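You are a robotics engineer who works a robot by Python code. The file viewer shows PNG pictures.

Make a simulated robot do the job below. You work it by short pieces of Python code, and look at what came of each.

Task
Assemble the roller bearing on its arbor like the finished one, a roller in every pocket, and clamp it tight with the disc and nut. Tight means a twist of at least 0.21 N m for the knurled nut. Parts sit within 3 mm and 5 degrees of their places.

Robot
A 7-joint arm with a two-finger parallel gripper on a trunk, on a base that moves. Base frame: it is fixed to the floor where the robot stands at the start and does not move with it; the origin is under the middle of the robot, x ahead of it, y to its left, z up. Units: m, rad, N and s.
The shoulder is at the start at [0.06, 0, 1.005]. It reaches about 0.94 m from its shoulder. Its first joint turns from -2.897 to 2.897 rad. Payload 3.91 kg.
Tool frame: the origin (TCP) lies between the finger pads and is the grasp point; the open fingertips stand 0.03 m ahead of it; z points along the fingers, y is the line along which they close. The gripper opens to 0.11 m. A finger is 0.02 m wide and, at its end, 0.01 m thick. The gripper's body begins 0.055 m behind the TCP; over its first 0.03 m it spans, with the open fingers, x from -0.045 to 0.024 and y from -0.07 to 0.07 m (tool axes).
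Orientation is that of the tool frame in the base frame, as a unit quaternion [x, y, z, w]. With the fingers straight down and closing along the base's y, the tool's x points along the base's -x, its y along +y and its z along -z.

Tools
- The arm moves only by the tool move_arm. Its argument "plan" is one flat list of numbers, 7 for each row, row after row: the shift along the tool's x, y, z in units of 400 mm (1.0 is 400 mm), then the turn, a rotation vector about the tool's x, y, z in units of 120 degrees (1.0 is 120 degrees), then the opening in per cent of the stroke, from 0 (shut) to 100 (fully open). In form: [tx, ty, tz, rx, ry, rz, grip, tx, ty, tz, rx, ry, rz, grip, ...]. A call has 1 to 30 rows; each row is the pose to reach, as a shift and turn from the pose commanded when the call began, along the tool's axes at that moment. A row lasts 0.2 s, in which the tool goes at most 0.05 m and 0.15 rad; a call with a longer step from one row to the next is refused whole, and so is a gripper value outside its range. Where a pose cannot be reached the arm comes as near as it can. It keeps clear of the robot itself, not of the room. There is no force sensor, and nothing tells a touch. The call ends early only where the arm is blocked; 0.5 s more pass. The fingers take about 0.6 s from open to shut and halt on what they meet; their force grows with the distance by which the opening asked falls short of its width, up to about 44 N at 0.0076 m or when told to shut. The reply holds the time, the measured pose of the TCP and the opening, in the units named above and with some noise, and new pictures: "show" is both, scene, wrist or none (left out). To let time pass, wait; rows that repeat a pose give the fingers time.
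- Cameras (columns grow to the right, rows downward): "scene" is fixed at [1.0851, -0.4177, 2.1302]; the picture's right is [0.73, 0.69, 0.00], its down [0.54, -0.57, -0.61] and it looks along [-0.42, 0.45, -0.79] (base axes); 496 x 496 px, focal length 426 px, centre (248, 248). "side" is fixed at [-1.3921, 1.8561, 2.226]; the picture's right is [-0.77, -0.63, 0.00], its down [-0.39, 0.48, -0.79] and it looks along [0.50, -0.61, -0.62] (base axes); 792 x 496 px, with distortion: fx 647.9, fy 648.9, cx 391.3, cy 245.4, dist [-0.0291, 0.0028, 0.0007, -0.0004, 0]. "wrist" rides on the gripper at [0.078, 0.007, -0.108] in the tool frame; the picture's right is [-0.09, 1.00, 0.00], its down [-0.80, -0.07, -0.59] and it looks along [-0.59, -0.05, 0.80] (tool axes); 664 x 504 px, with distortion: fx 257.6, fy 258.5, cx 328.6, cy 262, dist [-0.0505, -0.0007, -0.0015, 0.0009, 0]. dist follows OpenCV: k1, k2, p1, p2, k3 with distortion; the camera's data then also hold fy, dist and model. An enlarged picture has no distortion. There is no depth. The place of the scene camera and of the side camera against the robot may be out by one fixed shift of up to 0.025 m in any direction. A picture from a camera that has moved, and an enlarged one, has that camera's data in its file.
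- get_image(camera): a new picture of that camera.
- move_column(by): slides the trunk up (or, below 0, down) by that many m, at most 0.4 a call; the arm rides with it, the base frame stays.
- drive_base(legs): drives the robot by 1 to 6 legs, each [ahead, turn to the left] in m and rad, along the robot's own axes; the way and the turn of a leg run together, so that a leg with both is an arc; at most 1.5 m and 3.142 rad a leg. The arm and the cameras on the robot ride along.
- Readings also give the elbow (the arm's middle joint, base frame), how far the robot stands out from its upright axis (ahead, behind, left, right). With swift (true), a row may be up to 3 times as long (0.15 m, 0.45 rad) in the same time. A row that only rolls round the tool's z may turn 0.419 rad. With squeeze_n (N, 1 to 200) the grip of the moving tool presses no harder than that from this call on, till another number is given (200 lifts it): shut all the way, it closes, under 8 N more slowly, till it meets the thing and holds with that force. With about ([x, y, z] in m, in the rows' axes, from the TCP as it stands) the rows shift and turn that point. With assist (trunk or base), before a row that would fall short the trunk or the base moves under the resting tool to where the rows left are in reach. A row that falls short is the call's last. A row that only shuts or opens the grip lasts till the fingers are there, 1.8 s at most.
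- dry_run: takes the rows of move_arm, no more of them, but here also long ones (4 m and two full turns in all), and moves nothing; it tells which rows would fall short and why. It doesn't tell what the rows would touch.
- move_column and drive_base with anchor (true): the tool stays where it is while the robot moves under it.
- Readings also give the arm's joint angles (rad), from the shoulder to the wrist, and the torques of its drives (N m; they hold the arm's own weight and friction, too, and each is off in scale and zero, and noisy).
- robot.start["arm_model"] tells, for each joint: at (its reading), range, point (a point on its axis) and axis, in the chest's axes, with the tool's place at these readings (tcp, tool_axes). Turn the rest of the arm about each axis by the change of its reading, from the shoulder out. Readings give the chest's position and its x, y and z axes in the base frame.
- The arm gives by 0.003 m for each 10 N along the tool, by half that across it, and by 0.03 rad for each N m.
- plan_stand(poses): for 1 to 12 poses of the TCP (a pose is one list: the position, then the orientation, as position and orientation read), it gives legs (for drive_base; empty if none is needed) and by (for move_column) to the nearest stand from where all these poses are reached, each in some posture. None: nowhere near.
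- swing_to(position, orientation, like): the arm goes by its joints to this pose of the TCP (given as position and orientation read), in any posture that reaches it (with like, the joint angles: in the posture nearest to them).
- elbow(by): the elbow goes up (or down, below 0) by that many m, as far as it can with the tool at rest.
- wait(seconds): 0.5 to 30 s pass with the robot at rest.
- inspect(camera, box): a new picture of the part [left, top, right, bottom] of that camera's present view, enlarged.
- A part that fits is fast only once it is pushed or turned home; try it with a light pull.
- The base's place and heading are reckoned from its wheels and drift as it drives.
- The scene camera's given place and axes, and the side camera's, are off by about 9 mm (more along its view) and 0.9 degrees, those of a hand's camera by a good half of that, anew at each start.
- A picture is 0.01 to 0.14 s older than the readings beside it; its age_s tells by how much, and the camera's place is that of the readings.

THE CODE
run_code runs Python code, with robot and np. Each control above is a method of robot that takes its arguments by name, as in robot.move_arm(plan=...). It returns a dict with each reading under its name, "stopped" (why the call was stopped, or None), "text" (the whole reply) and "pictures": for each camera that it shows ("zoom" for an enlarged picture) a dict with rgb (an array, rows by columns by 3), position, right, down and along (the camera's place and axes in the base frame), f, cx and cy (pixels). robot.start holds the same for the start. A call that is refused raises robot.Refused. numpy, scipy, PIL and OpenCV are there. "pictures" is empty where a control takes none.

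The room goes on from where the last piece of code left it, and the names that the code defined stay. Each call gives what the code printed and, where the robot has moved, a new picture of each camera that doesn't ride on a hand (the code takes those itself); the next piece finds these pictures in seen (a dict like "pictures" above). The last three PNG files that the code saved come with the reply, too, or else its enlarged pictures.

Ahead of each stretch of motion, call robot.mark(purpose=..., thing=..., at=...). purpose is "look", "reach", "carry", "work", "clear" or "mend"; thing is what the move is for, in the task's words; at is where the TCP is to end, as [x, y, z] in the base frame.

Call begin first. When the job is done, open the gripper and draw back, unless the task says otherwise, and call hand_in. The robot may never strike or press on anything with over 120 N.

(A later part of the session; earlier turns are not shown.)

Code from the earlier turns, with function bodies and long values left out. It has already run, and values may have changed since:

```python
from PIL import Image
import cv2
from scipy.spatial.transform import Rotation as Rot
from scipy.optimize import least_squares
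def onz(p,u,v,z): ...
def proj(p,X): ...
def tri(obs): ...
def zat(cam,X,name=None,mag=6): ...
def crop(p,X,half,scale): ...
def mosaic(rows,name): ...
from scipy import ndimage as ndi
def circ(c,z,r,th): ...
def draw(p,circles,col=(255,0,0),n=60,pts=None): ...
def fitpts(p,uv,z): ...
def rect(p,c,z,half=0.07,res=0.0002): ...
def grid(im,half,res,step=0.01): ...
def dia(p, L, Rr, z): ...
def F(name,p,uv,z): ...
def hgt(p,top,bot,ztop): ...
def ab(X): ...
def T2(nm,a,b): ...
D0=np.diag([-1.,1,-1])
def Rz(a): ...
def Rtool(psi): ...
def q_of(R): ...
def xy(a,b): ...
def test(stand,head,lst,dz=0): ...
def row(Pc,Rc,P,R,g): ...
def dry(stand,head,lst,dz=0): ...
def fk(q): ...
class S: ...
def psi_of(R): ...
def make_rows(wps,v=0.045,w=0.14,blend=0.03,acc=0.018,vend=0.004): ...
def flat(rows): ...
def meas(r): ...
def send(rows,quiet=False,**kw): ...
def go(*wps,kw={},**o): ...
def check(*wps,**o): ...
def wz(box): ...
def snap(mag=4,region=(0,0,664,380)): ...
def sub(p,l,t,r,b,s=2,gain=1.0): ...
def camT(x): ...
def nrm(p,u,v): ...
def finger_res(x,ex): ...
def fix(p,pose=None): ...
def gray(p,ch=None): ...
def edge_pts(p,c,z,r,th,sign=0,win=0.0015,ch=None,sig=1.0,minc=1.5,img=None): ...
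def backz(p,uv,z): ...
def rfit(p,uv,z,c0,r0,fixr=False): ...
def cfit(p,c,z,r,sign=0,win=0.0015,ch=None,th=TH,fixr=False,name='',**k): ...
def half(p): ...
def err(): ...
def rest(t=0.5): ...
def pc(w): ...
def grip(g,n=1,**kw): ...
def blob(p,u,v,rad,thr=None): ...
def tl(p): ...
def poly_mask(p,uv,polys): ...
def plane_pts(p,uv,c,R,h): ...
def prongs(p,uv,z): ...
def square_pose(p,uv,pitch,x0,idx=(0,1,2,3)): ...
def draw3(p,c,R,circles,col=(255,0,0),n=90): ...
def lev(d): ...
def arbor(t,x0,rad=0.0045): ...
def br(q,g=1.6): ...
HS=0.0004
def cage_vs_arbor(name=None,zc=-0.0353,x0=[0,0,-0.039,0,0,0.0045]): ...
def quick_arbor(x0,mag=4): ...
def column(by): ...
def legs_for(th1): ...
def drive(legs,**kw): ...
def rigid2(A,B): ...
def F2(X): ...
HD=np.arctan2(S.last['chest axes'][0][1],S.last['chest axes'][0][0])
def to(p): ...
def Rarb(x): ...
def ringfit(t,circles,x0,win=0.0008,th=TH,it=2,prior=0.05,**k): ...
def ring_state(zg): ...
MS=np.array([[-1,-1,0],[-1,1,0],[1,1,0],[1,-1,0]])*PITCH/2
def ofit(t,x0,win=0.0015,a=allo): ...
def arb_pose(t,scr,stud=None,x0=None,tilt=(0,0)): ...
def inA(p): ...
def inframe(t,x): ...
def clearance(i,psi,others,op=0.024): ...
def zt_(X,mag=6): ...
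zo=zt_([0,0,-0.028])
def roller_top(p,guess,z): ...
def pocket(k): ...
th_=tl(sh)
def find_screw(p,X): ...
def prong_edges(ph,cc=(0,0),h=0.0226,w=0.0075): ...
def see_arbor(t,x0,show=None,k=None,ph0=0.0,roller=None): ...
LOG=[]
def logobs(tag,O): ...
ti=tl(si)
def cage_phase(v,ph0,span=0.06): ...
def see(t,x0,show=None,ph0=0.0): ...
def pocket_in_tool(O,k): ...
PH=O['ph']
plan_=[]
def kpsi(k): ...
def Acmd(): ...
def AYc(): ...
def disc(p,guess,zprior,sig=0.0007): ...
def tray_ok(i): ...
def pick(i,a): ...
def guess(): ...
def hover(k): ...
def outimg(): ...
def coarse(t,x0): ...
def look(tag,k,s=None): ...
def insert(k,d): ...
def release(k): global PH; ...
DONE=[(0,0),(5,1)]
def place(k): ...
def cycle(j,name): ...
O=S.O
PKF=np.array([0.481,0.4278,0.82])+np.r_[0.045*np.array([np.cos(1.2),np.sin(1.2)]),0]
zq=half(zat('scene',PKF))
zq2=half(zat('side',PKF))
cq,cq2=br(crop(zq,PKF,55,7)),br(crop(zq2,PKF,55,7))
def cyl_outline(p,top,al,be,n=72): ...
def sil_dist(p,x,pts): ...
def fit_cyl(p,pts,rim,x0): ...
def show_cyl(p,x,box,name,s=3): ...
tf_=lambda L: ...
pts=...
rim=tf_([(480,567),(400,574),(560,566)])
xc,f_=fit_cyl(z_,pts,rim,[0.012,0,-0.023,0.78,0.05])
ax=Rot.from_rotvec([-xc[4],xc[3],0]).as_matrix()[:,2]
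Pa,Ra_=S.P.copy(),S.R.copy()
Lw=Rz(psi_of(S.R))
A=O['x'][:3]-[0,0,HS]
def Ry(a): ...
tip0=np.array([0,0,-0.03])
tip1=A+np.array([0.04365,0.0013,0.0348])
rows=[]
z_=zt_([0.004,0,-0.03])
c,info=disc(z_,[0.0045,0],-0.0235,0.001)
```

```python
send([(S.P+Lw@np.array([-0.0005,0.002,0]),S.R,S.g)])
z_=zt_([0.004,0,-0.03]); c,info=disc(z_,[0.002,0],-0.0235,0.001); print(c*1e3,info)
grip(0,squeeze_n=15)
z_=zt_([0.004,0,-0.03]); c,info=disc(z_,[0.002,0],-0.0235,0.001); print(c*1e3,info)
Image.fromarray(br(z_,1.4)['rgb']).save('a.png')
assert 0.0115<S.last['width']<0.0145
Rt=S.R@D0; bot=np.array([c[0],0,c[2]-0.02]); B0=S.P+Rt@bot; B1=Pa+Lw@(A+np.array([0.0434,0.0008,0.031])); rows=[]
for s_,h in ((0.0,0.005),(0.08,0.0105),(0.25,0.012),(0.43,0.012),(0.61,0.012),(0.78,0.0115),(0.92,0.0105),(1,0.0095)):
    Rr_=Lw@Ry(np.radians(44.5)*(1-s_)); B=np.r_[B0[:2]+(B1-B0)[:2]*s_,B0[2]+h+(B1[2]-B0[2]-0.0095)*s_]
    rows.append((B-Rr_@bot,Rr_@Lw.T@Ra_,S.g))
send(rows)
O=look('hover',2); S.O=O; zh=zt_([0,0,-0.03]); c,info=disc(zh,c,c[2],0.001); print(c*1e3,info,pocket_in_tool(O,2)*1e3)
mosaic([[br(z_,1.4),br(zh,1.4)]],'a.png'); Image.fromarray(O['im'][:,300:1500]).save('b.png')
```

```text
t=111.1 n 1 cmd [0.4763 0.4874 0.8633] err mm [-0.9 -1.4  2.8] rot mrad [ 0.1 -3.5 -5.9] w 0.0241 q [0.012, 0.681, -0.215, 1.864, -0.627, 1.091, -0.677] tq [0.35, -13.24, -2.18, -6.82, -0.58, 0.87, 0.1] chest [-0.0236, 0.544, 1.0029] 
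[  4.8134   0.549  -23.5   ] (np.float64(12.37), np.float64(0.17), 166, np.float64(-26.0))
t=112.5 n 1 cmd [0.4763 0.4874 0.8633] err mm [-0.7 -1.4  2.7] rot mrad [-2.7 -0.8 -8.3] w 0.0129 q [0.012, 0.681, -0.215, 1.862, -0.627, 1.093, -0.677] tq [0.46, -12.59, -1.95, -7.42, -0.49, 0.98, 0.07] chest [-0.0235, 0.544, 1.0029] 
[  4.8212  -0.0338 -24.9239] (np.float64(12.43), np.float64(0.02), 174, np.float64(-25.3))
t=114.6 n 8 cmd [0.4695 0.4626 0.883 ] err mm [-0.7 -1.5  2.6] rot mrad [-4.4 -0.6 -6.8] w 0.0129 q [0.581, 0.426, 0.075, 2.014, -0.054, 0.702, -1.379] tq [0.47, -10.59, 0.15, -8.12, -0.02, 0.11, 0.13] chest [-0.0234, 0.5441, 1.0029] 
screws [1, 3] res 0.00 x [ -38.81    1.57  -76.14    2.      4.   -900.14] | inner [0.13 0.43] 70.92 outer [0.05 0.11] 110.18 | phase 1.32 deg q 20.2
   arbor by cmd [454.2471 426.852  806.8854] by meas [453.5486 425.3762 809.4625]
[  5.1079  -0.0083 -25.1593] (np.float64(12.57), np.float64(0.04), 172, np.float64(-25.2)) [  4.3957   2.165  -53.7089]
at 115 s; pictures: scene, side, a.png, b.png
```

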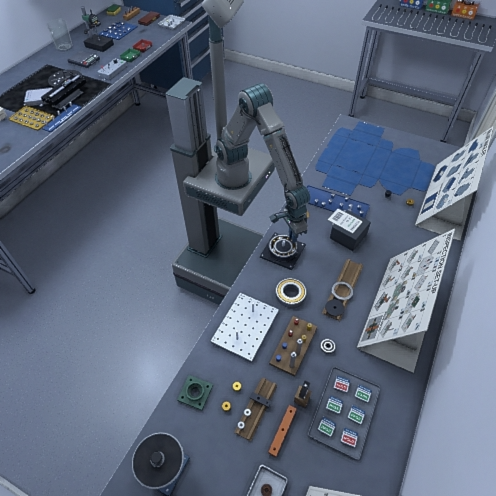

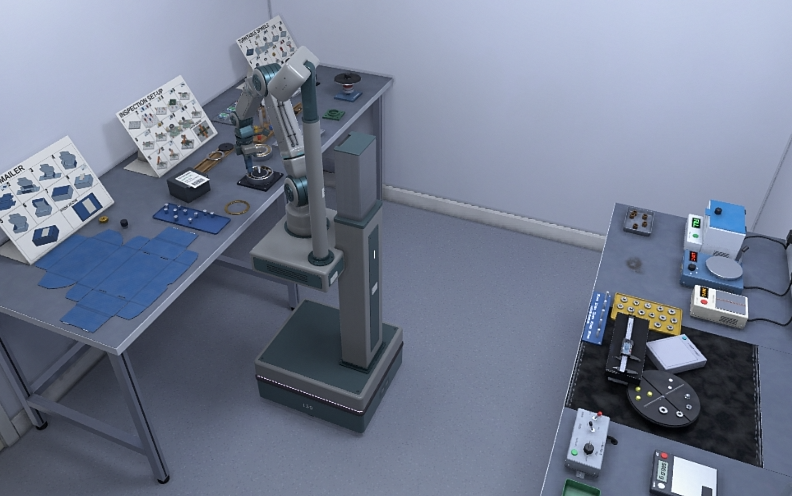

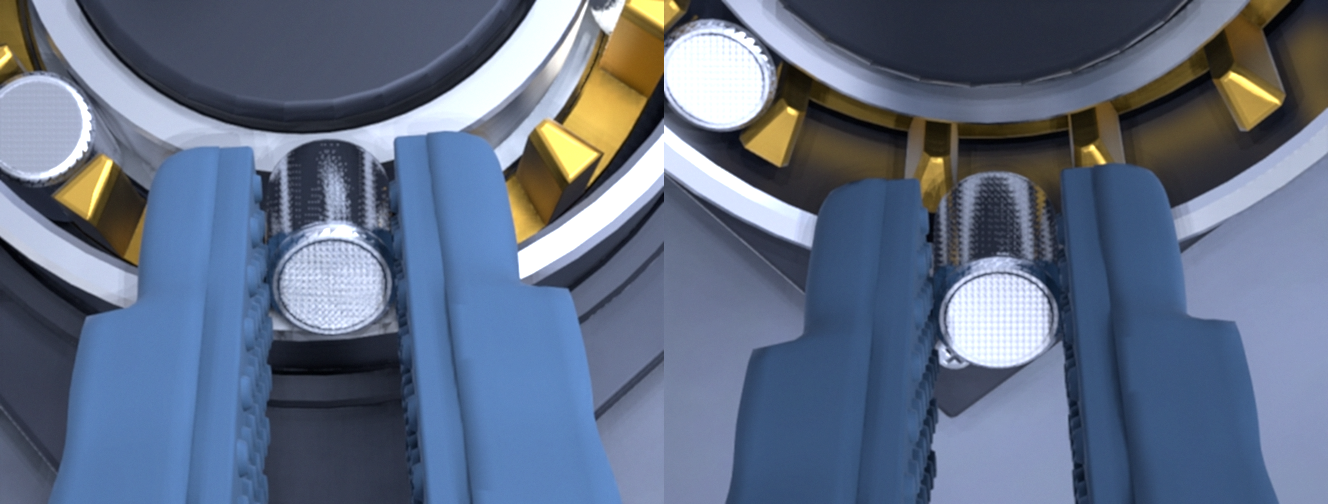

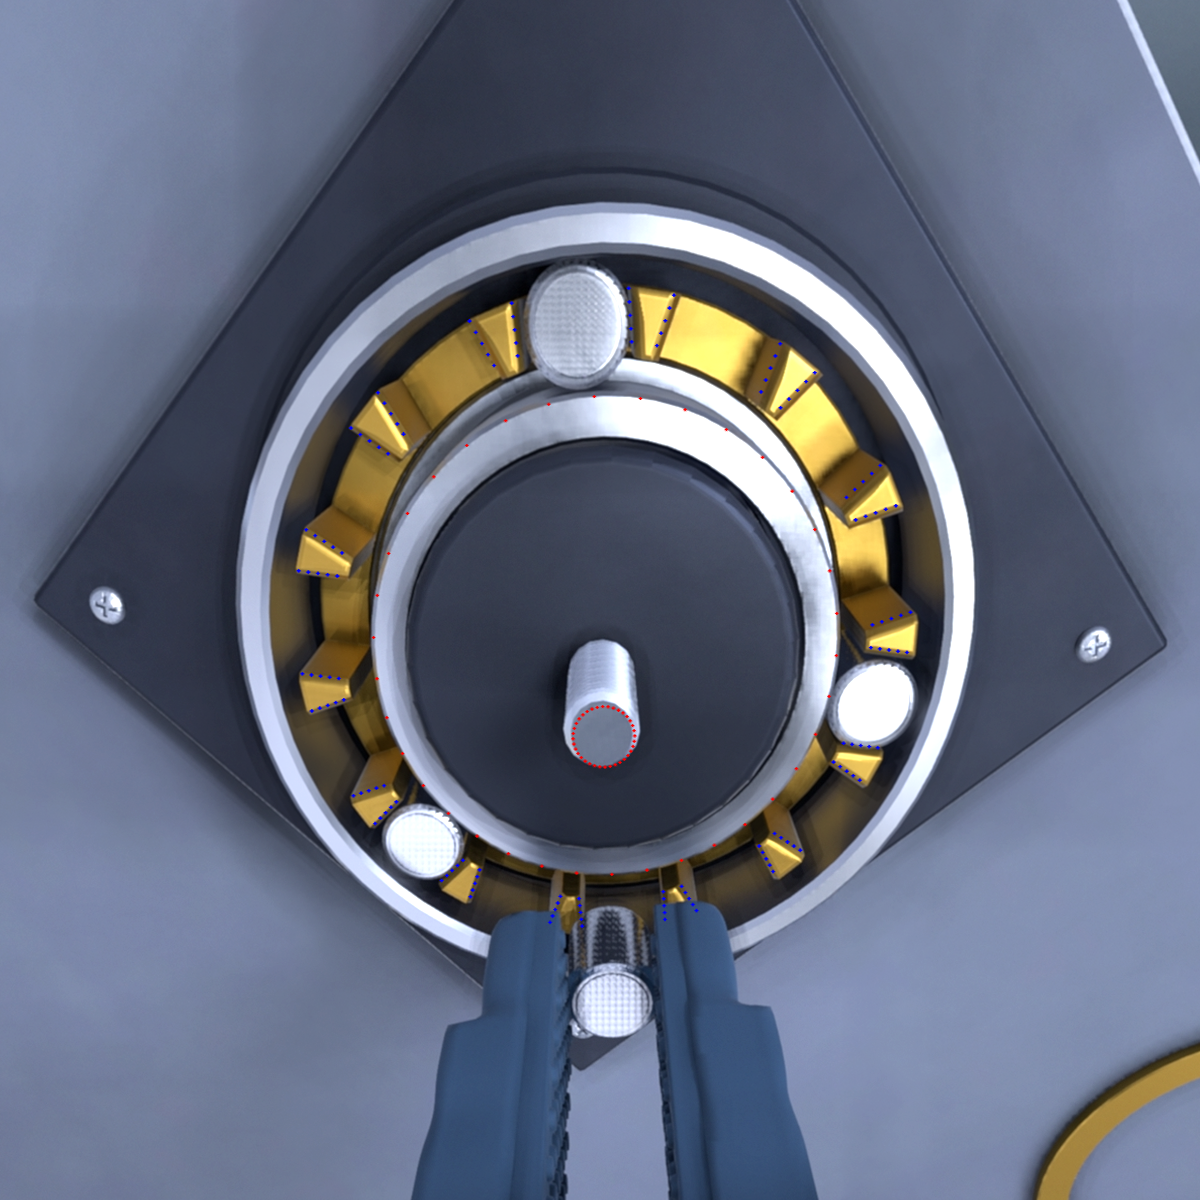

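```python
def stud_uv(t,x):
    v=inframe(t,x); best=None; G=ndi.gaussian_filter(gray(t),1.0)
    try:
        uv=edge_pts(v,[0,0],0.054,0.0041,np.linspace(0,2*np.pi,72,endpoint=False),-1,0.0007,img=G,minc=3)
        a=np.arctan2(*(backz(v,uv,0.054)[:,1::-1].T)); look_=np.arctan2(-v['position'][1],-v['position'][0]); uv=uv[np.cos(a-look_)>0.35]
        c,r,e,n=rfit(v,uv,0.054,np.zeros(2),0.0041,True); return (proj(v,np.r_[c,0.054])[0] if n>15 and e<0.08 else None)
    except Exception: return None
def screw_uv(t,x,b):
    v=inframe(t,x); c=backz(v,b[None],HS)[0,:2]
    c,r,uv=cfit(v,c,HS,0.003,-1,0.0006,name=None,th=np.linspace(0,2*np.pi,60,endpoint=False)); return proj(v,np.r_[c,HS])[0],r
def _sa(t,x0,show=None,ph0=0.0):
    x=np.array(x0,float); e_=99; scr={}
    for it in range(2):
        scr={i:b for i in range(4) if (b:=find_screw(t,x[:3]+Rarb(x)@MS[i])) is not None}
        if len(scr)>=2:
            x,e_=arb_pose(t,scr,None,x,tuple(x0[3:5]))
            scr={i:screw_uv(t,x,b)[0] for i,b in scr.items()}; x,e_=arb_pose(t,scr,None,x,tuple(x0[3:5]))
    su=stud_uv(t,x); v=inframe(t,x); st=backz(v,su[None],0.054)[0,:2] if su is not None else np.array([np.nan]*2)
    ci,ri,_=cfit(v,[0,0],0.0226,0.03545,-1,0.001,name=None); ph,q_=cage_phase(v,ph0)
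    print('   screws',list(scr),'res %.2f'%e_,np.round(x*1e3,1),'stud',np.round(st*1e3,2),'inner',np.round(ci*1e3,2),'%.1f'%(2e3*ri),'ph %.2f'%np.degrees(ph))
    return dict(x=x,v=v,ci=ci,ri=ri,ph=ph,n=len(scr),res=e_,st=st)
def tiltprior():
    rv=Rot.from_matrix(meas(S.last)[1]@S.R.T).as_rotvec(); return -((S.R@D0).T@rv)[:2]
def bottom_x(p,c):
    th=np.radians(np.arange(140,221,3.)); uv=edge_pts(p,c[:2],c[2]-0.0191,0.007,th,0,0.002,minc=0.8)
    cb,_,e,n=rfit(p,uv,c[2]-0.0191,c[:2],0.007,True); return cb[0]-c[0],e,n
print('tilt prior',tiltprior()*1e3,'bottom',bottom_x(zh,c),'first roller',bottom_x(zo,np.array([0.00225,0.0006,-0.0236])))
O=look('x',2,O['s']); LOG.pop()
for t,x0 in ((th_,[-0.041,0.001,-0.075,0.002,0.004,0.011]),(ti,[-0.041,-0.002,-0.0585,0.002,0.004,0.011])): _sa(t,np.array(x0),ph0=0.02)
v=O['v']; u=np.array([np.cos(O['ph']+2*2*np.pi/14),np.sin(O['ph']+2*2*np.pi/14)])
uv=edge_pts(v,[0,0],0.0226,0.0355,np.arctan2(u[1],u[0])+np.radians(np.arange(-12,13,1.)),-1,0.0012); print('local edge',np.median(np.linalg.norm(backz(v,uv,0.0226)[:,:2],axis=1)),pocket_in_tool(O,2)*1e3)
```

```text
tilt prior [ 2.157  -3.9179] bottom (np.float64(-7.355398236690968e-05), np.float64(0.06657853143830078), 27) first roller (np.float64(-0.00029654265219534234), np.float64(0.01660478261306629), 27)
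   screws [1, 3] res 0.00 [ -38.7    1.5  -76.1    2.     4.  -900.9] stud [-0.02 -0.38] inner [-0.02  0.37] 70.9 ph 1.36
   arbor by cmd [454.3684 426.9492 806.8955] by meas [453.6699 425.4734 809.4726]
   screws [0, 2, 3] res 0.16 [-40.1   1.2 -75.5   4.    4.8  11.9] stud [-0.07  0.13] inner [ 0.5  -0.61] 70.9 ph 0.05
   screws [0, 1, 2, 3] res 0.57 [-40.7  -2.3 -58.4   2.6   7.3  10.5] stud [-0.34  0.  ] inner [-0.25 -0.06] 70.9 ph 1.84
local edge 0.03570000000000003 [  4.5279   2.1643 -53.6986]
at 115 s; pictures: none, as the robot has not moved
```

```python
S.ci=np.array([0.0,0.0004])
def target(O,k):
    a=O['ph']+k*2*np.pi/14; u=np.array([np.cos(a),np.sin(a)]); tn=np.array([-u[1],u[0]]); far_=O['x'][0]<0
    if far_:
        uv=edge_pts(O['v'],[0,0],0.0226,0.0355,a+np.radians(np.arange(-12,13,1.)),-1,0.0012)
        off=np.median(np.linalg.norm(backz(O['v'],uv,0.0226)[:,:2],axis=1))-0.03545 if len(uv)>10 else u@O['ci']
        S.ci=O['ci']
    else: off=u@S.ci
    q=(0.04335+0.65*np.clip(off,-0.0007,0.0007))*u+tn*(tn@O['cc'])
    return O['x'][:3]+Rarb(O['x'])@np.r_[q,0.023-HS]
def place(k):
    for n_try in range(6):
        O=S.O; assert O['n']>=2 and O['res']<1.6
        r_=(target(O,k)-S.roll)[:2]; n=((S.R@D0).T@(LOG[-1][2]-Acmd()))[:2]; hb=S.roll[2]-0.02-(O['x'][2]-HS)
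        print('  residual',np.round(r_*1e3,2),'noise',np.round(n*1e3,2),'bottom %.1f'%(hb*1e3))
        if abs(r_[0])<0.0008 and abs(r_[1])<0.0012: break
        d=r_-0.12*n; send([(S.P+lev([d[0],d[1],0.0282-hb]),S.R,S.g)],quiet=True); S.O=look('small',k)
    else: raise RuntimeError('not centred')
    d=r_-0.12*n; d=lev([d[0],d[1],0]); Pa=S.P.copy(); tq0=np.array(S.last['joint torques'])
    dz=-0.030-(O['x'][2]-HS)-0.0290; z1=min(hb-0.0200,dz-0.001)
    send([(Pa+d+[0,0,-z],S.R,S.g) for z in (z1,dz)],quiet=True)
    O=look('in',k); zi=zt_([0,0,-0.03]); c,info=disc(zi,S.roll,S.roll[2],0.0001); S.im.append(br(zi,1.3)['rgb']); S.O=O
    pt=pocket_in_tool(O,k); tips=-0.030-(O['x'][2]-HS); dq=np.array(S.last['joint torques'])-tq0
    print('  in: roller moved',np.round((c-S.roll)*1e3,2),info[0],'off pocket',np.round((c-pt)[:2]*1e3,2),'tips %.1f'%(tips*1e3),'dtq',np.round(dq,1))
    ok=np.linalg.norm((c-S.roll)[:2])<0.0005 and abs(info[0]-12.6)<0.15 and tips<0.0312 and dq[3]<2.6 and O['n']>=2
    if not ok: LOG.pop()
    return ok
def release(k):
    global PH
    robot.mark(purpose='clear',thing='roller',at=[float(S.P[0]),float(S.P[1]),0.915])
    grip(pc(0.024),quiet=True)
    O=look('rel',k); pt=pocket_in_tool(O,k); z_=zt_(pt); c,info=disc(z_,pt,pt[2],0.0002); S.im.append(br(z_,1.3)['rgb']); S.O=O; PH=O['ph']
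    if O['x'][0]<0: S.ci=O['ci']
    print('  released: roller-pocket',np.round((c-pt)*1e3,2),info[0],info[1])
    return np.linalg.norm((c-pt)[:2])<0.0012 and abs(info[0]-12.6)<0.3
LOG[:]=[l for l in LOG if l[2][2]>0.805]
S.roll=c; S.O=O; S.im=[br(zh,1.3)['rgb']]
robot.mark(purpose='carry',thing='roller',at=[float(S.P[0]),float(S.P[1]),0.868])
ok=place(2); print(ok)
if ok:
    ok=release(2); print(ok)
    if ok: DONE.append((2,3))
Image.fromarray(outimg()[:,:2000]).resize((1400,532),Image.LANCZOS).save('a.png')
```

```text
residual [-0.19  2.18] noise [-0.54  0.67] bottom 31.4
   screws [1, 3] res 0.00 [ -38.1    0.1  -72.8    2.     4.  -901.2] stud [-0.14 -0.36] inner [-0.05  0.43] 70.9 ph 1.35
   arbor by cmd [453.8924 427.5957 807.0685] by meas [453.7015 426.4901 810.7136]
  residual [0.4  0.69] noise [0.03 1.15] bottom 28.0
   screws [1, 3] res 0.00 [ -38.6   -1.6  -58.7    2.     4.  -901.2] stud [-0.17 -0.47] inner [-0.05  0.54] 71.1 ph 1.65
   arbor by cmd [454.9485 427.1612 806.9683] by meas [453.5284 425.4855 808.7998]
  in: roller moved [ 0.01  0.   -0.  ] 12.59 off pocket [0.47 0.46] tips 29.1 dtq [ 0.2  0.6  0.1 -0.1  0.1 -0.  -0. ]
True
   screws [1, 2, 3] res 0.23 [ -38.9   -1.3  -58.4    2.3    6.8 -902. ] stud [ 0.19 -0.44] inner [0.15 0.39] 70.9 ph 1.67
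   arbor by cmd [454.5311 426.9419 807.2621] by meas [453.111  425.1662 809.0936]
  released: roller-pocket [ 0.46  0.17 -0.17] 12.49 0.02
True
at 116 s; pictures: scene, side, a.png
```

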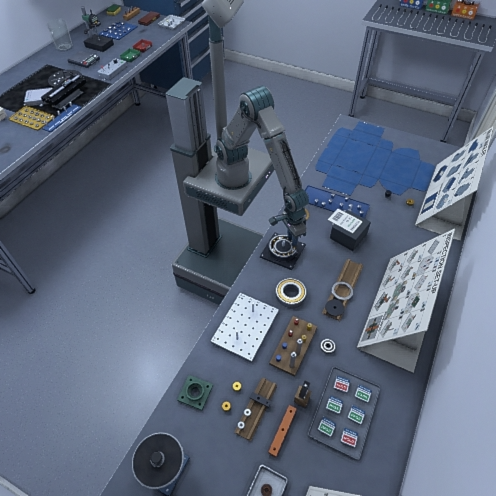

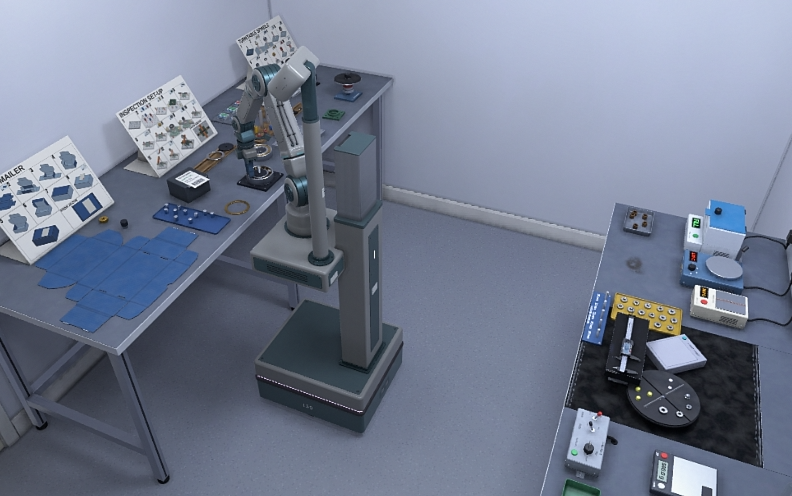

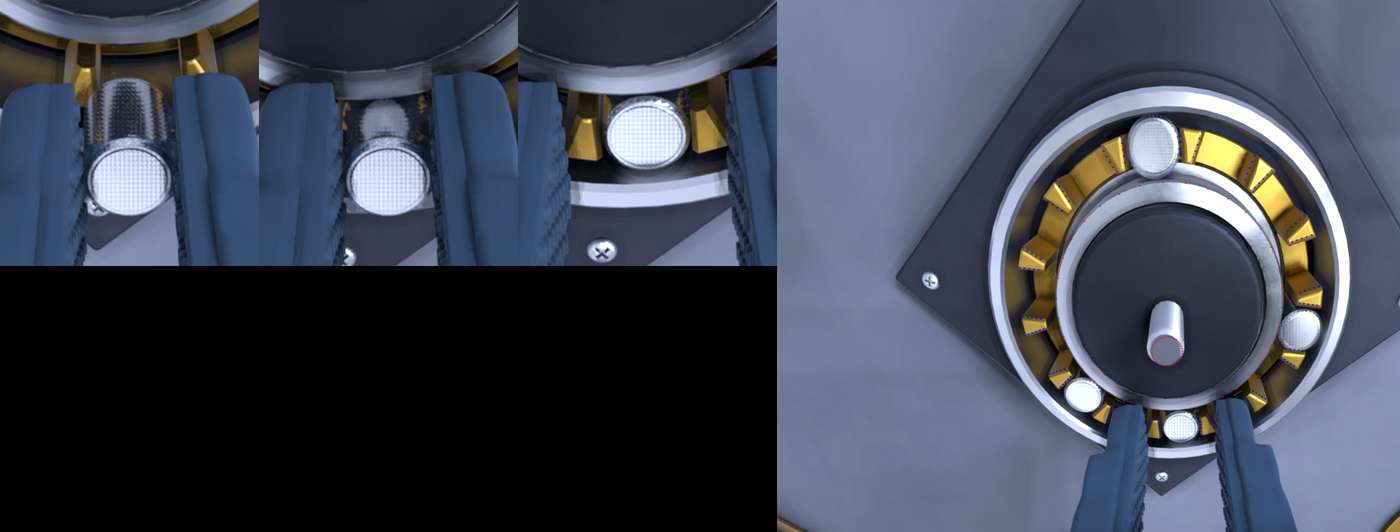

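```python
def hover(k):
    a=AYc()+PH+k*2*np.pi/14; psi=HD+np.radians(kpsi(k))+PH; A=Acmd()
    tp=A[:2]+0.04335*np.array([np.cos(a),np.sin(a)])-(Rz(psi)@np.r_[S.roll[:2],0])[:2]; z=A[2]-HS+0.0302+0.020-S.roll[2]
    robot.mark(purpose='carry',thing='roller',at=[float(tp[0]),float(tp[1]),0.868])
    go(dict(p=[*S.P[:2],S.zc+0.003],b=0.035,v=0.035),dict(p=[*tp,S.zc+0.003],psi=psi,b=0.03),dict(p=[*tp,z],v=0.02),kw=dict(quiet=True))
    O=look('hover',k); zh=zt_([0,0,-0.03]); c,info=disc(zh,S.roll,S.roll[2],0.0007); S.im.append(br(zh,1.3)['rgb'])
    bx=bottom_x(zh,c); print('  hover roller',np.round(c*1e3,2),[float(v) for v in info],'lean %.2f'%(bx[0]*1e3)); S.O=O; S.roll=c
    assert abs(info[0]-12.6)<0.25
    return O
cycle(3,'a.png'); cycle(4,'b.png'); cycle(5,'c.png')
```

```text
roller 6 in place 1.00
  open [  0.88   0.05 -23.65] (np.float64(12.65), np.float64(0.14), 170, np.float64(-23.2))
  held [  1.15   0.45 -23.65] (np.float64(11.92), np.float64(0.11), 180, np.float64(-31.2)) w 0.0127
   screws [1, 2, 3] res 0.17 [  -42.4    -0.4   -71.6     4.1     3.9 -1361.2] stud [ 0.06 -0.23] inner [-0.07  0.53] 70.8 ph 1.53
   arbor by cmd [455.2816 426.9838 808.6584] by meas [453.6653 426.0499 810.9631]
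  hover roller [  1.24  -0.02 -24.64] [12.46, 0.05, 158.0, -25.1] lean -0.25
  residual [0.08 0.07] noise [-0.19 -0.28] bottom 27.4
   screws [1, 2, 3] res 0.17 [  -42.1     0.1   -59.9     4.1     4.8 -1361.7] stud [ 0.13 -0.36] inner [-0.18  0.1 ] 70.9 ph 1.40
   arbor by cmd [454.6277 427.3353 807.3124] by meas [453.322  425.2089 809.954 ]
  in: roller moved [-0.   -0.07  0.01] 12.64 off pocket [ 0.19 -0.68] tips 30.3 dtq [ 1.3 -0.1 -0.8 -0.7 -0.  -0.1 -0.1]
   screws [1, 2, 3] res 0.14 [  -41.9     0.2   -59.9     3.4     5.8 -1361.5] stud [ 0.17 -0.42] inner [-0.12  0.1 ] 70.9 ph 1.36
   arbor by cmd [454.5321 427.5354 807.4075] by meas [453.3264 425.109  810.0491]
  released: roller-pocket [0.14 0.15 0.  ] 12.85 0.11
roller 7 in place 0.98
  open [  2.77   1.28 -20.9 ] (np.float64(12.72), np.float64(0.08), 158, np.float64(-20.5))
  held [  1.83  -0.07 -20.9 ] (np.float64(13.66), np.float64(0.09), 179, np.float64(-10.8)) w 0.013
   screws [0, 1, 3] res 0.02 [   44.8    -1.8   -68.7     1.9     4.2 -1355.2] stud [nan nan] inner [-0.25  0.11] 71.7 ph 1.42
   arbor by cmd [457.2813 426.9583 809.0029] by meas [453.3425 425.5245 809.4911]
  hover roller [  2.65  -0.1  -21.4 ] [12.53, 0.05, 157.0, -21.7] lean -0.39
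  residual [-1.1  -2.31] noise [-0.39 -2.14] bottom 27.7
   screws [0, 1, 3] res 0.13 [   45.2     1.1   -69.7     3.6     4.  -1354.8] stud [nan nan] inner [-0.56  0.99] 70.2 ph 1.36
   arbor by cmd [456.5134 426.3159 808.5447] by meas [453.1338 425.0337 810.0373]
  residual [-0.62  0.58] noise [-0.9  -1.24] bottom 28.7
   screws [0, 3] res 0.00 [   45.5     1.1   -60.3     2.      4.  -1355.9] stud [nan nan] inner [-0.12 -0.26] 71.8 ph 1.31
   arbor by cmd [455.8567 425.9781 806.8357] by meas [453.1552 424.1742 810.9911]
  in: roller moved [0.19 0.   0.02] 12.65 off pocket [ 0.23 -0.71] tips 30.7 dtq [ 2.3 -0.1 -1.5 -0.7 -0.4 -0.6 -0.1]
   screws [0, 3] res 0.00 [   46.8     1.7   -60.1     2.      4.  -1355.3] stud [-0.04 -0.56] inner [-0.28 -0.02] 71.4 ph 1.74
   arbor by cmd [455.1347 427.2128 807.0723] by meas [452.6332 424.4088 809.4276]
  released: roller-pocket [0.52 0.4  0.  ] 12.49 0.11
roller 4 in place 0.96
  open [  0.09  -0.92 -22.2 ] (np.float64(12.61), np.float64(0.05), 178, np.float64(-22.2))
  held [ -0.34  -0.26 -22.2 ] (np.float64(12.91), np.float64(0.1), 176, np.float64(-19.0)) w 0.0128
   screws [0, 1, 3] res 0.14 [  42.3    2.2  -71.2    3.7    5.5 -470.3] stud [-0.27  0.  ] inner [0.32 0.31] 70.8 ph 1.42
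   arbor by cmd [453.4165 427.8261 807.9986] by meas [453.9841 425.2189 809.188 ]
  hover roller [ -0.35  -0.08 -21.98] [12.63, 0.05, 178.0, -21.9] lean -0.23
  residual [-0.65  2.27] noise [-0.7   1.74] bottom 29.6
   screws [0, 1, 3] res 0.20 [  42.3   -1.1  -69.4    4.5    5.2 -470.2] stud [-0.26  0.03] inner [ 0.28 -0.06] 71.3 ph 1.49
   arbor by cmd [453.8774 426.5738 808.4056] by meas [453.6934 424.1861 809.6273]
  residual [-0.64 -1.07] noise [-1.18  0.5 ] bottom 27.8
   screws [0, 1, 3] res 0.23 [  42.6    0.3  -59.6    4.8    6.3 -470.1] stud [-0.25  0.05] inner [-0.02 -0.47] 72.1 ph 1.04
   arbor by cmd [453.5715 426.6252 807.38  ] by meas [453.4548 424.6903 809.4744]
  in: roller moved [ 0.05 -0.01  0.01] 12.63 off pocket [-0.22 -0.86] tips 30.0 dtq [ 1.6  0.  -1.   0.7 -0.3  0.1 -0.1]
   screws [0, 1, 3] res 0.27 [  44.     0.5  -59.5    4.1    7.3 -469.4] stud [-0.26  0.01] inner [0.4  0.27] 70.8 ph 1.64
   arbor by cmd [454.427  427.6996 807.5494] by meas [454.1103 426.1646 810.3439]
  released: roller-pocket [ 0.06  0.23 -0.24] 12.45 0.01
at 143 s; pictures: scene, side, a.png, b.png, c.png
```

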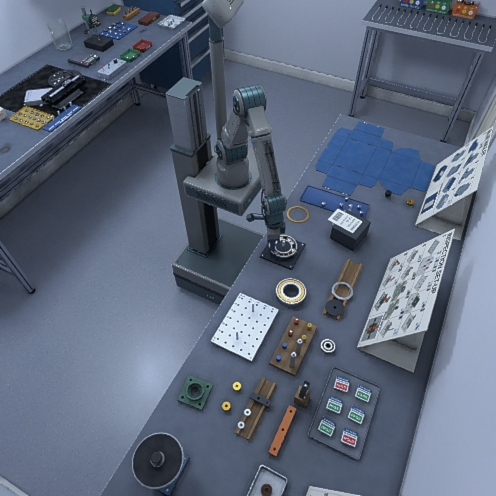

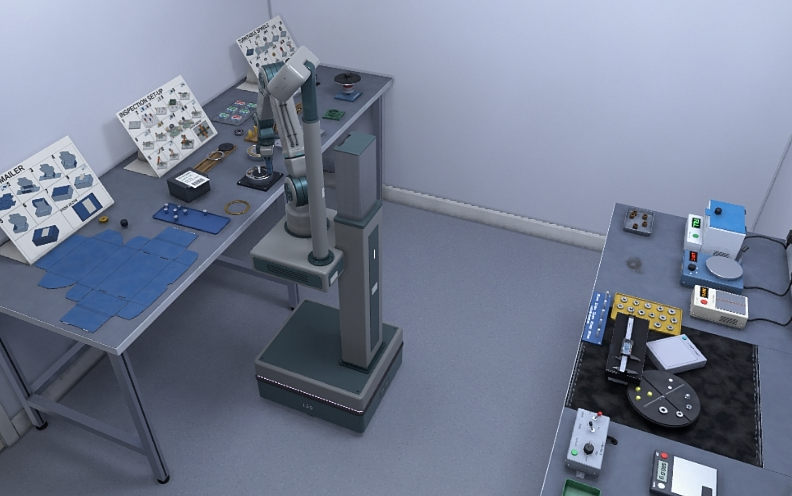

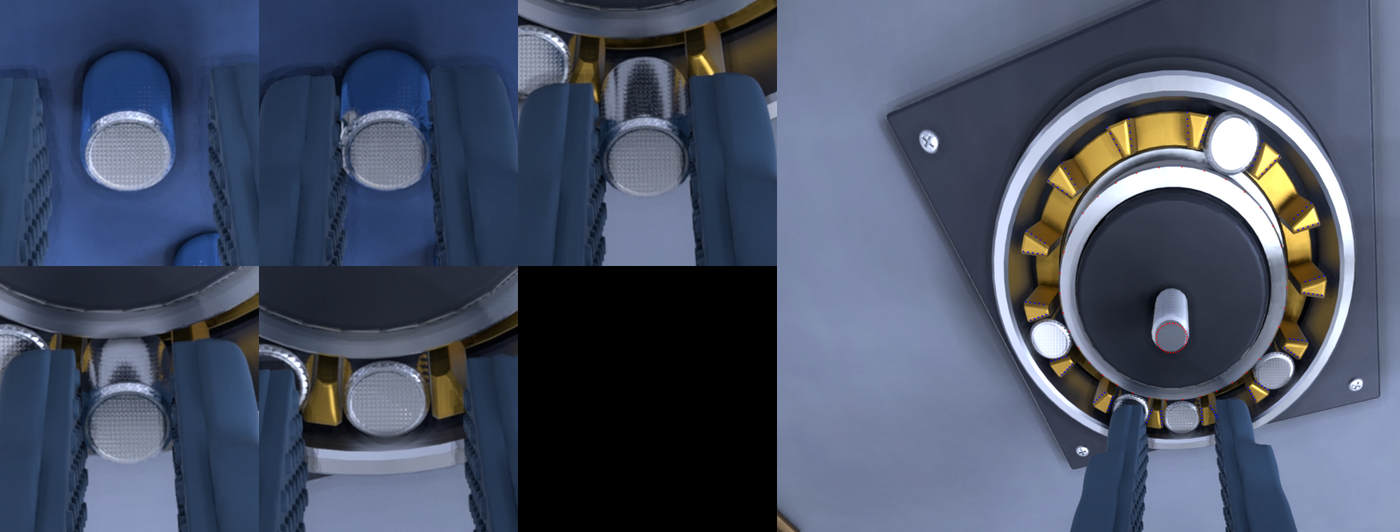

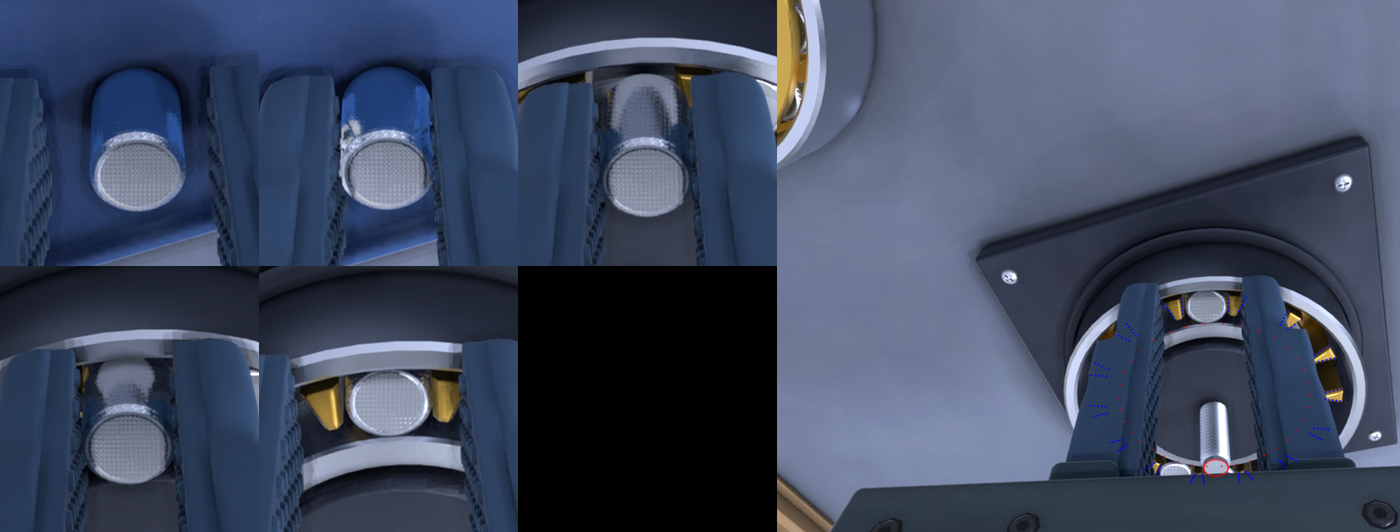

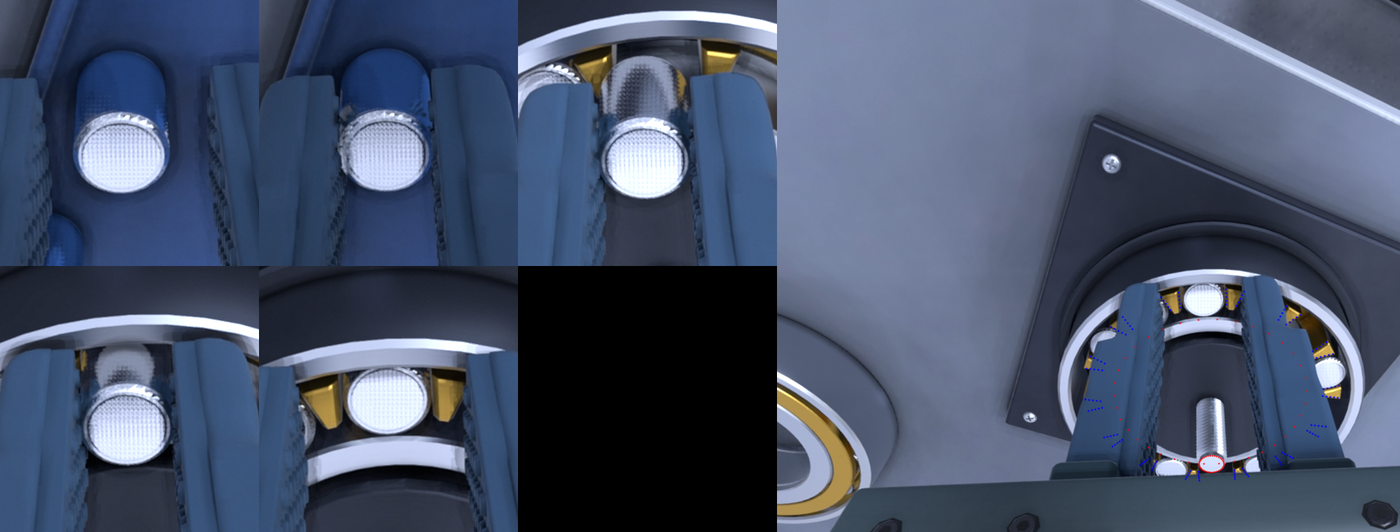

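```python
cycle(6,'a.png'); cycle(7,'b.png'); cycle(8,'c.png')
```

```text
roller 5 in place 0.99
  open [  2.54  -0.62 -23.69] (np.float64(12.57), np.float64(0.01), 176, np.float64(-23.8))
  held [  2.54  -0.09 -23.57] (np.float64(12.63), np.float64(0.05), 176, np.float64(-23.4)) w 0.0126
   screws [1, 3] res 0.00 [ -41.9   -2.1  -73.9    2.     4.  -471.8] stud [ 0.27 -0.15] inner [ 0.1 -0.1] 70.9 ph 1.79
   arbor by cmd [455.2469 425.2289 806.8197] by meas [453.9096 424.4295 810.1343]
  hover roller [  2.53  -0.1  -23.61] [12.59, 0.02, 180.0, -23.6] lean -0.34
  residual [-1.04 -2.07] noise [-1.02 -1.39] bottom 30.7
   screws [1, 3] res 0.00 [ -40.7    1.1  -71.5    2.     4.  -471.8] stud [ 0.15 -0.14] inner [ 0.1  -0.13] 70.9 ph 1.80
   arbor by cmd [454.44   426.3758 806.7526] by meas [453.2262 424.8779 810.6247]
  residual [0.13 1.31] noise [-0.76 -0.01] bottom 28.3
   screws [1, 3] res 0.00 [ -40.8   -0.   -71.6    2.     4.  -471.5] stud [nan nan] inner [ 0.12 -0.13] 70.9 ph 1.77
   arbor by cmd [454.4753 426.6177 806.5693] by meas [453.6192 425.3224 809.9085]
  residual [0.1  0.04] noise [-0.54  0.13] bottom 28.4
   screws [1, 3] res 0.00 [ -41.5    1.4  -60.7    2.     4.  -475.1] stud [ 0.48 -0.27] inner [ 0.34 -0.26] 70.9 ph 1.77
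   arbor by cmd [453.1345 427.2608 804.502 ] by meas [452.7721 424.8327 810.4327]
  in: roller moved [3.09 0.24 0.  ] 12.24 off pocket [ 3.8  -0.82] tips 31.1 dtq [ 2.6  3.1 -1.6  3.6 -0.5  0.4 -0.1]
Traceback (most recent call last):
  File "code91", line 2, in <module>
    cycle(6,'a.png'); cycle(7,'b.png'); cycle(8,'c.png')
    ~~~~~^^^^^^^^^^^
  File "code83", line 14, in cycle
    pick(i,a); hover(k); ok=place(k); assert ok,'insert check'
                                             ^^
AssertionError: insert check
at 152 s; pictures: scene, side, a.png
```

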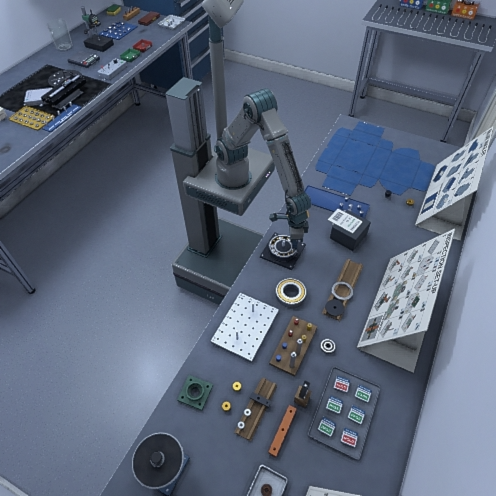

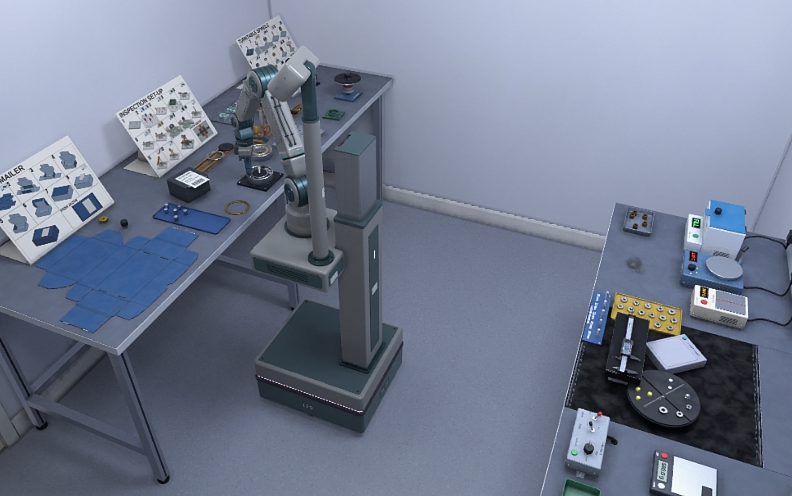

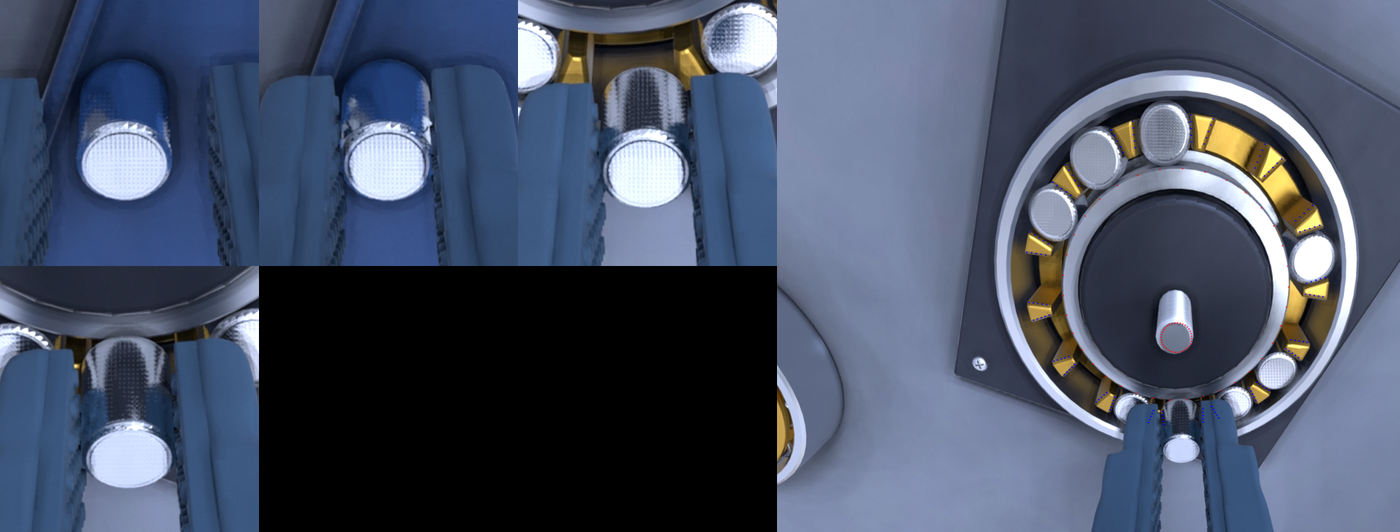

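```python
import inspect
print(S.P, np.degrees(psi_of(S.R)), S.g, S.roll, S.eb, HS, PH, HD, DONE)
print(plan_)
print(S.last['text'])
print(Acmd(), S.ci)
O=S.O; print({k:(np.round(v,4) if k in('x','ci','ph','cc','n','res') else None) for k,v in O.items()})
zi=zt_([0,0,-0.03]); Image.fromarray(br(zi,1.3)['rgb']).resize((1328,1008),Image.LANCZOS).save('a.png')
p=robot.get_image(camera='wrist')['pictures']['wrist']; Image.fromarray(p['rgb']).resize((1328,1008),Image.LANCZOS).save('b.png')
```

```text
[0.4838 0.4552 0.8652] 44.266202952364885 0 [ 0.0025 -0.0001 -0.0236] [-0.0006 -0.0015  0.0021] 0.0004 0.028638190608404265 0.29515384775356973 [(0, 0), (5, 1), (9, 2), (2, 3), (3, 6), (10, 7), (8, 4)]
[(5, 1, -50, -51.428571428571416, 8), (9, 2, 50, 51.428571428571445, 11), (2, 3, 50, 51.428571428571445, 22), (3, 6, 75, 77.14285714285714, 15), (10, 7, 75, 77.14285714285717, 30), (8, 4, 25, 25.714285714285722, 13), (1, 5, 25, 25.714285714285722, 59), (7, 8, 0, 0.0, 17), (13, 9, -25, -25.714285714285722, 23), (6, 12, -25, -25.714285714285722, 11), (12, 10, -50, -51.428571428571445, 11), (11, 11, -75, -77.14285714285717, 22), (4, 13, -75, -77.14285714285714, 1000)]
time_s: 151.8
position: [0.4834, 0.4528, 0.8711]
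orientation: [-0.378, 0.926, -0.001, 0.005]
width: 0.0135
joint angles: [0.541, 0.483, 0.009, 1.972, 0.002, 0.679, -1.012]
joint torques: [2.94, -8.68, -1.68, -4.66, -0.45, 0.46, 0.02]
elbow: [0.2375, 0.5111, 1.323]
joints allow a turn about the tool's z of: [4.887, -2.967]
trunk travel left (down, up): [-0.449, 0.161]
robot x, y, heading: [-0.0246, 0.5419, 0.297]
stands out: [0.516, 0.259, 0.258, 0.295]
chest position: [-0.0237, 0.5442, 1.0031]
chest axes: [[0.9566, 0.2913, 0.0001], [-0.2913, 0.9566, -0.0004], [-0.0002, 0.0003, 1.0]]
[0.455  0.4269 0.8072] [ 0.0001 -0.0001]
{'x': array([-0.0415,  0.0014, -0.0607,  0.002 ,  0.004 , -0.4751]), 'v': None, 'ci': array([ 0.0003, -0.0003]), 'ri': None, 'ph': np.float64(0.031), 'n': np.int64(2), 'res': np.float64(0.0), 'st': None, 'cc': array([-0.0001, -0.0007]), 'im': None, 's': None}
at 152 s; pictures: a.png, b.png
```

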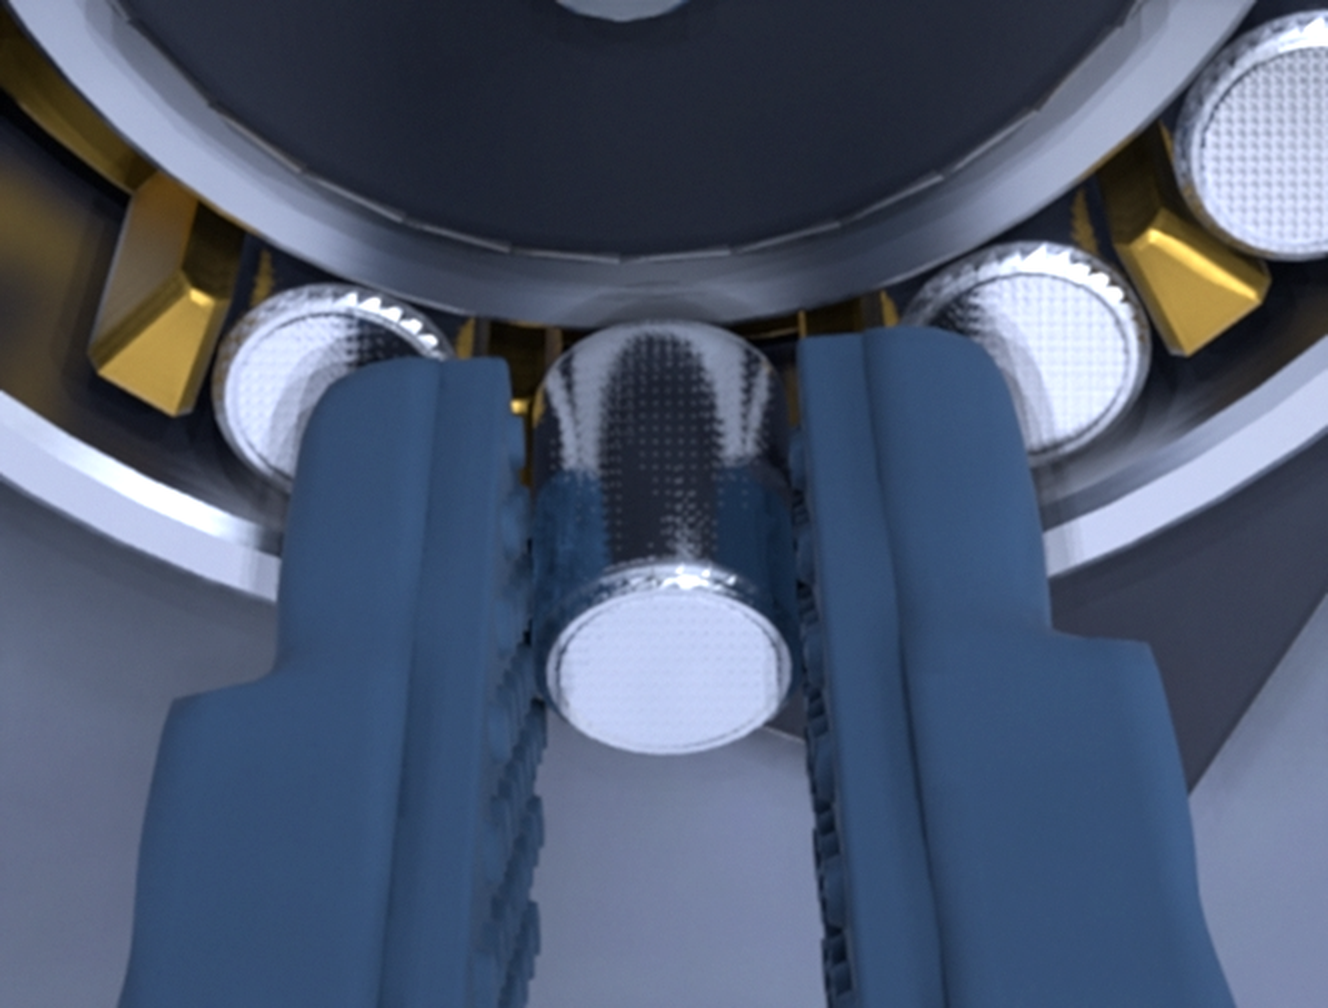

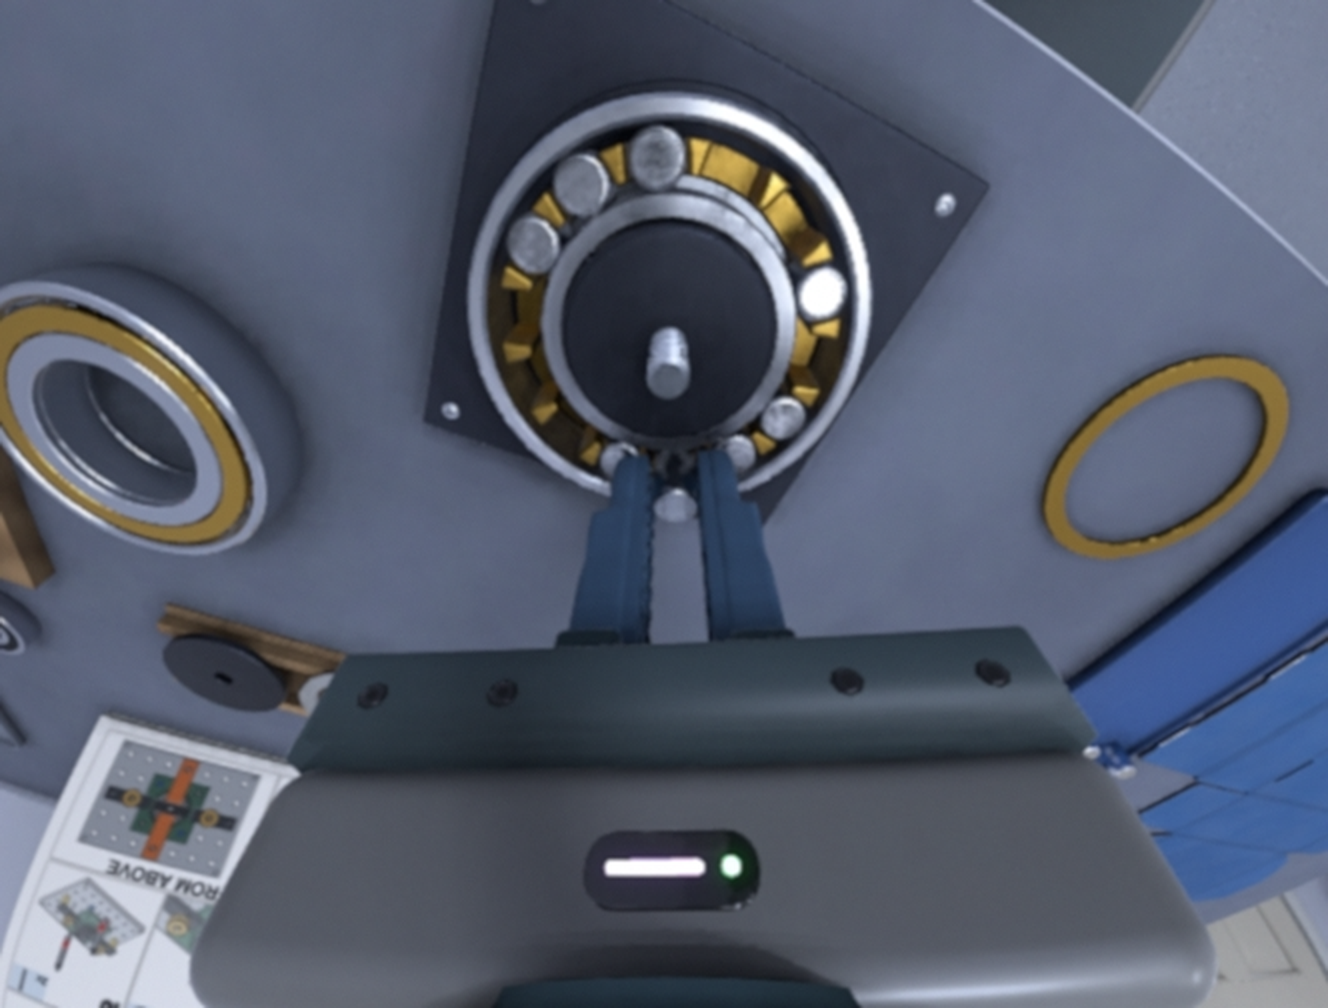

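```python
pts=np.array([(533,430),(532,520),(655,320),(600,329),(560,356),(720,329),(765,358),(790,410),(797,540)])/2-0.25
rim=np.array([(547,675),(668,591),(790,668),(668,753),(600,739),(740,733),(590,610),(745,608)])/2-0.25
x,f=fit_cyl(zi,pts,rim,np.r_[0.0055,0,-0.0236,0.2,0]); print(x[:3]*1e3,np.degrees(x[3:]),np.round(f,1))
show_cyl(zi,x,(180,100,480,420),'a.png')
R_=Rot.from_rotvec([-x[4],x[3],0]).as_matrix(); print('bottom centre',(x[:3]+R_@[0,0,-0.02])*1e3)
print('arbor',O['x'][:3]*1e3,'pocket',pocket_in_tool(O,1)*1e3)
```

```text
[  6.8253  -0.2016 -22.9826] [19.9917 -0.5642] [-0.9 -1.4  0.  -1.7 -0.4 -0.5  0.5 -1.7 -1.5  6.2  1.4  5.6  2.8  0.6  0.4  0.5  0.9]
bottom centre [ -0.0122  -0.0087 -41.7765]
arbor [-41.4537   1.3505 -60.6673] pocket [  1.8158   0.96   -38.2409]
at 152 s; pictures: a.png
```

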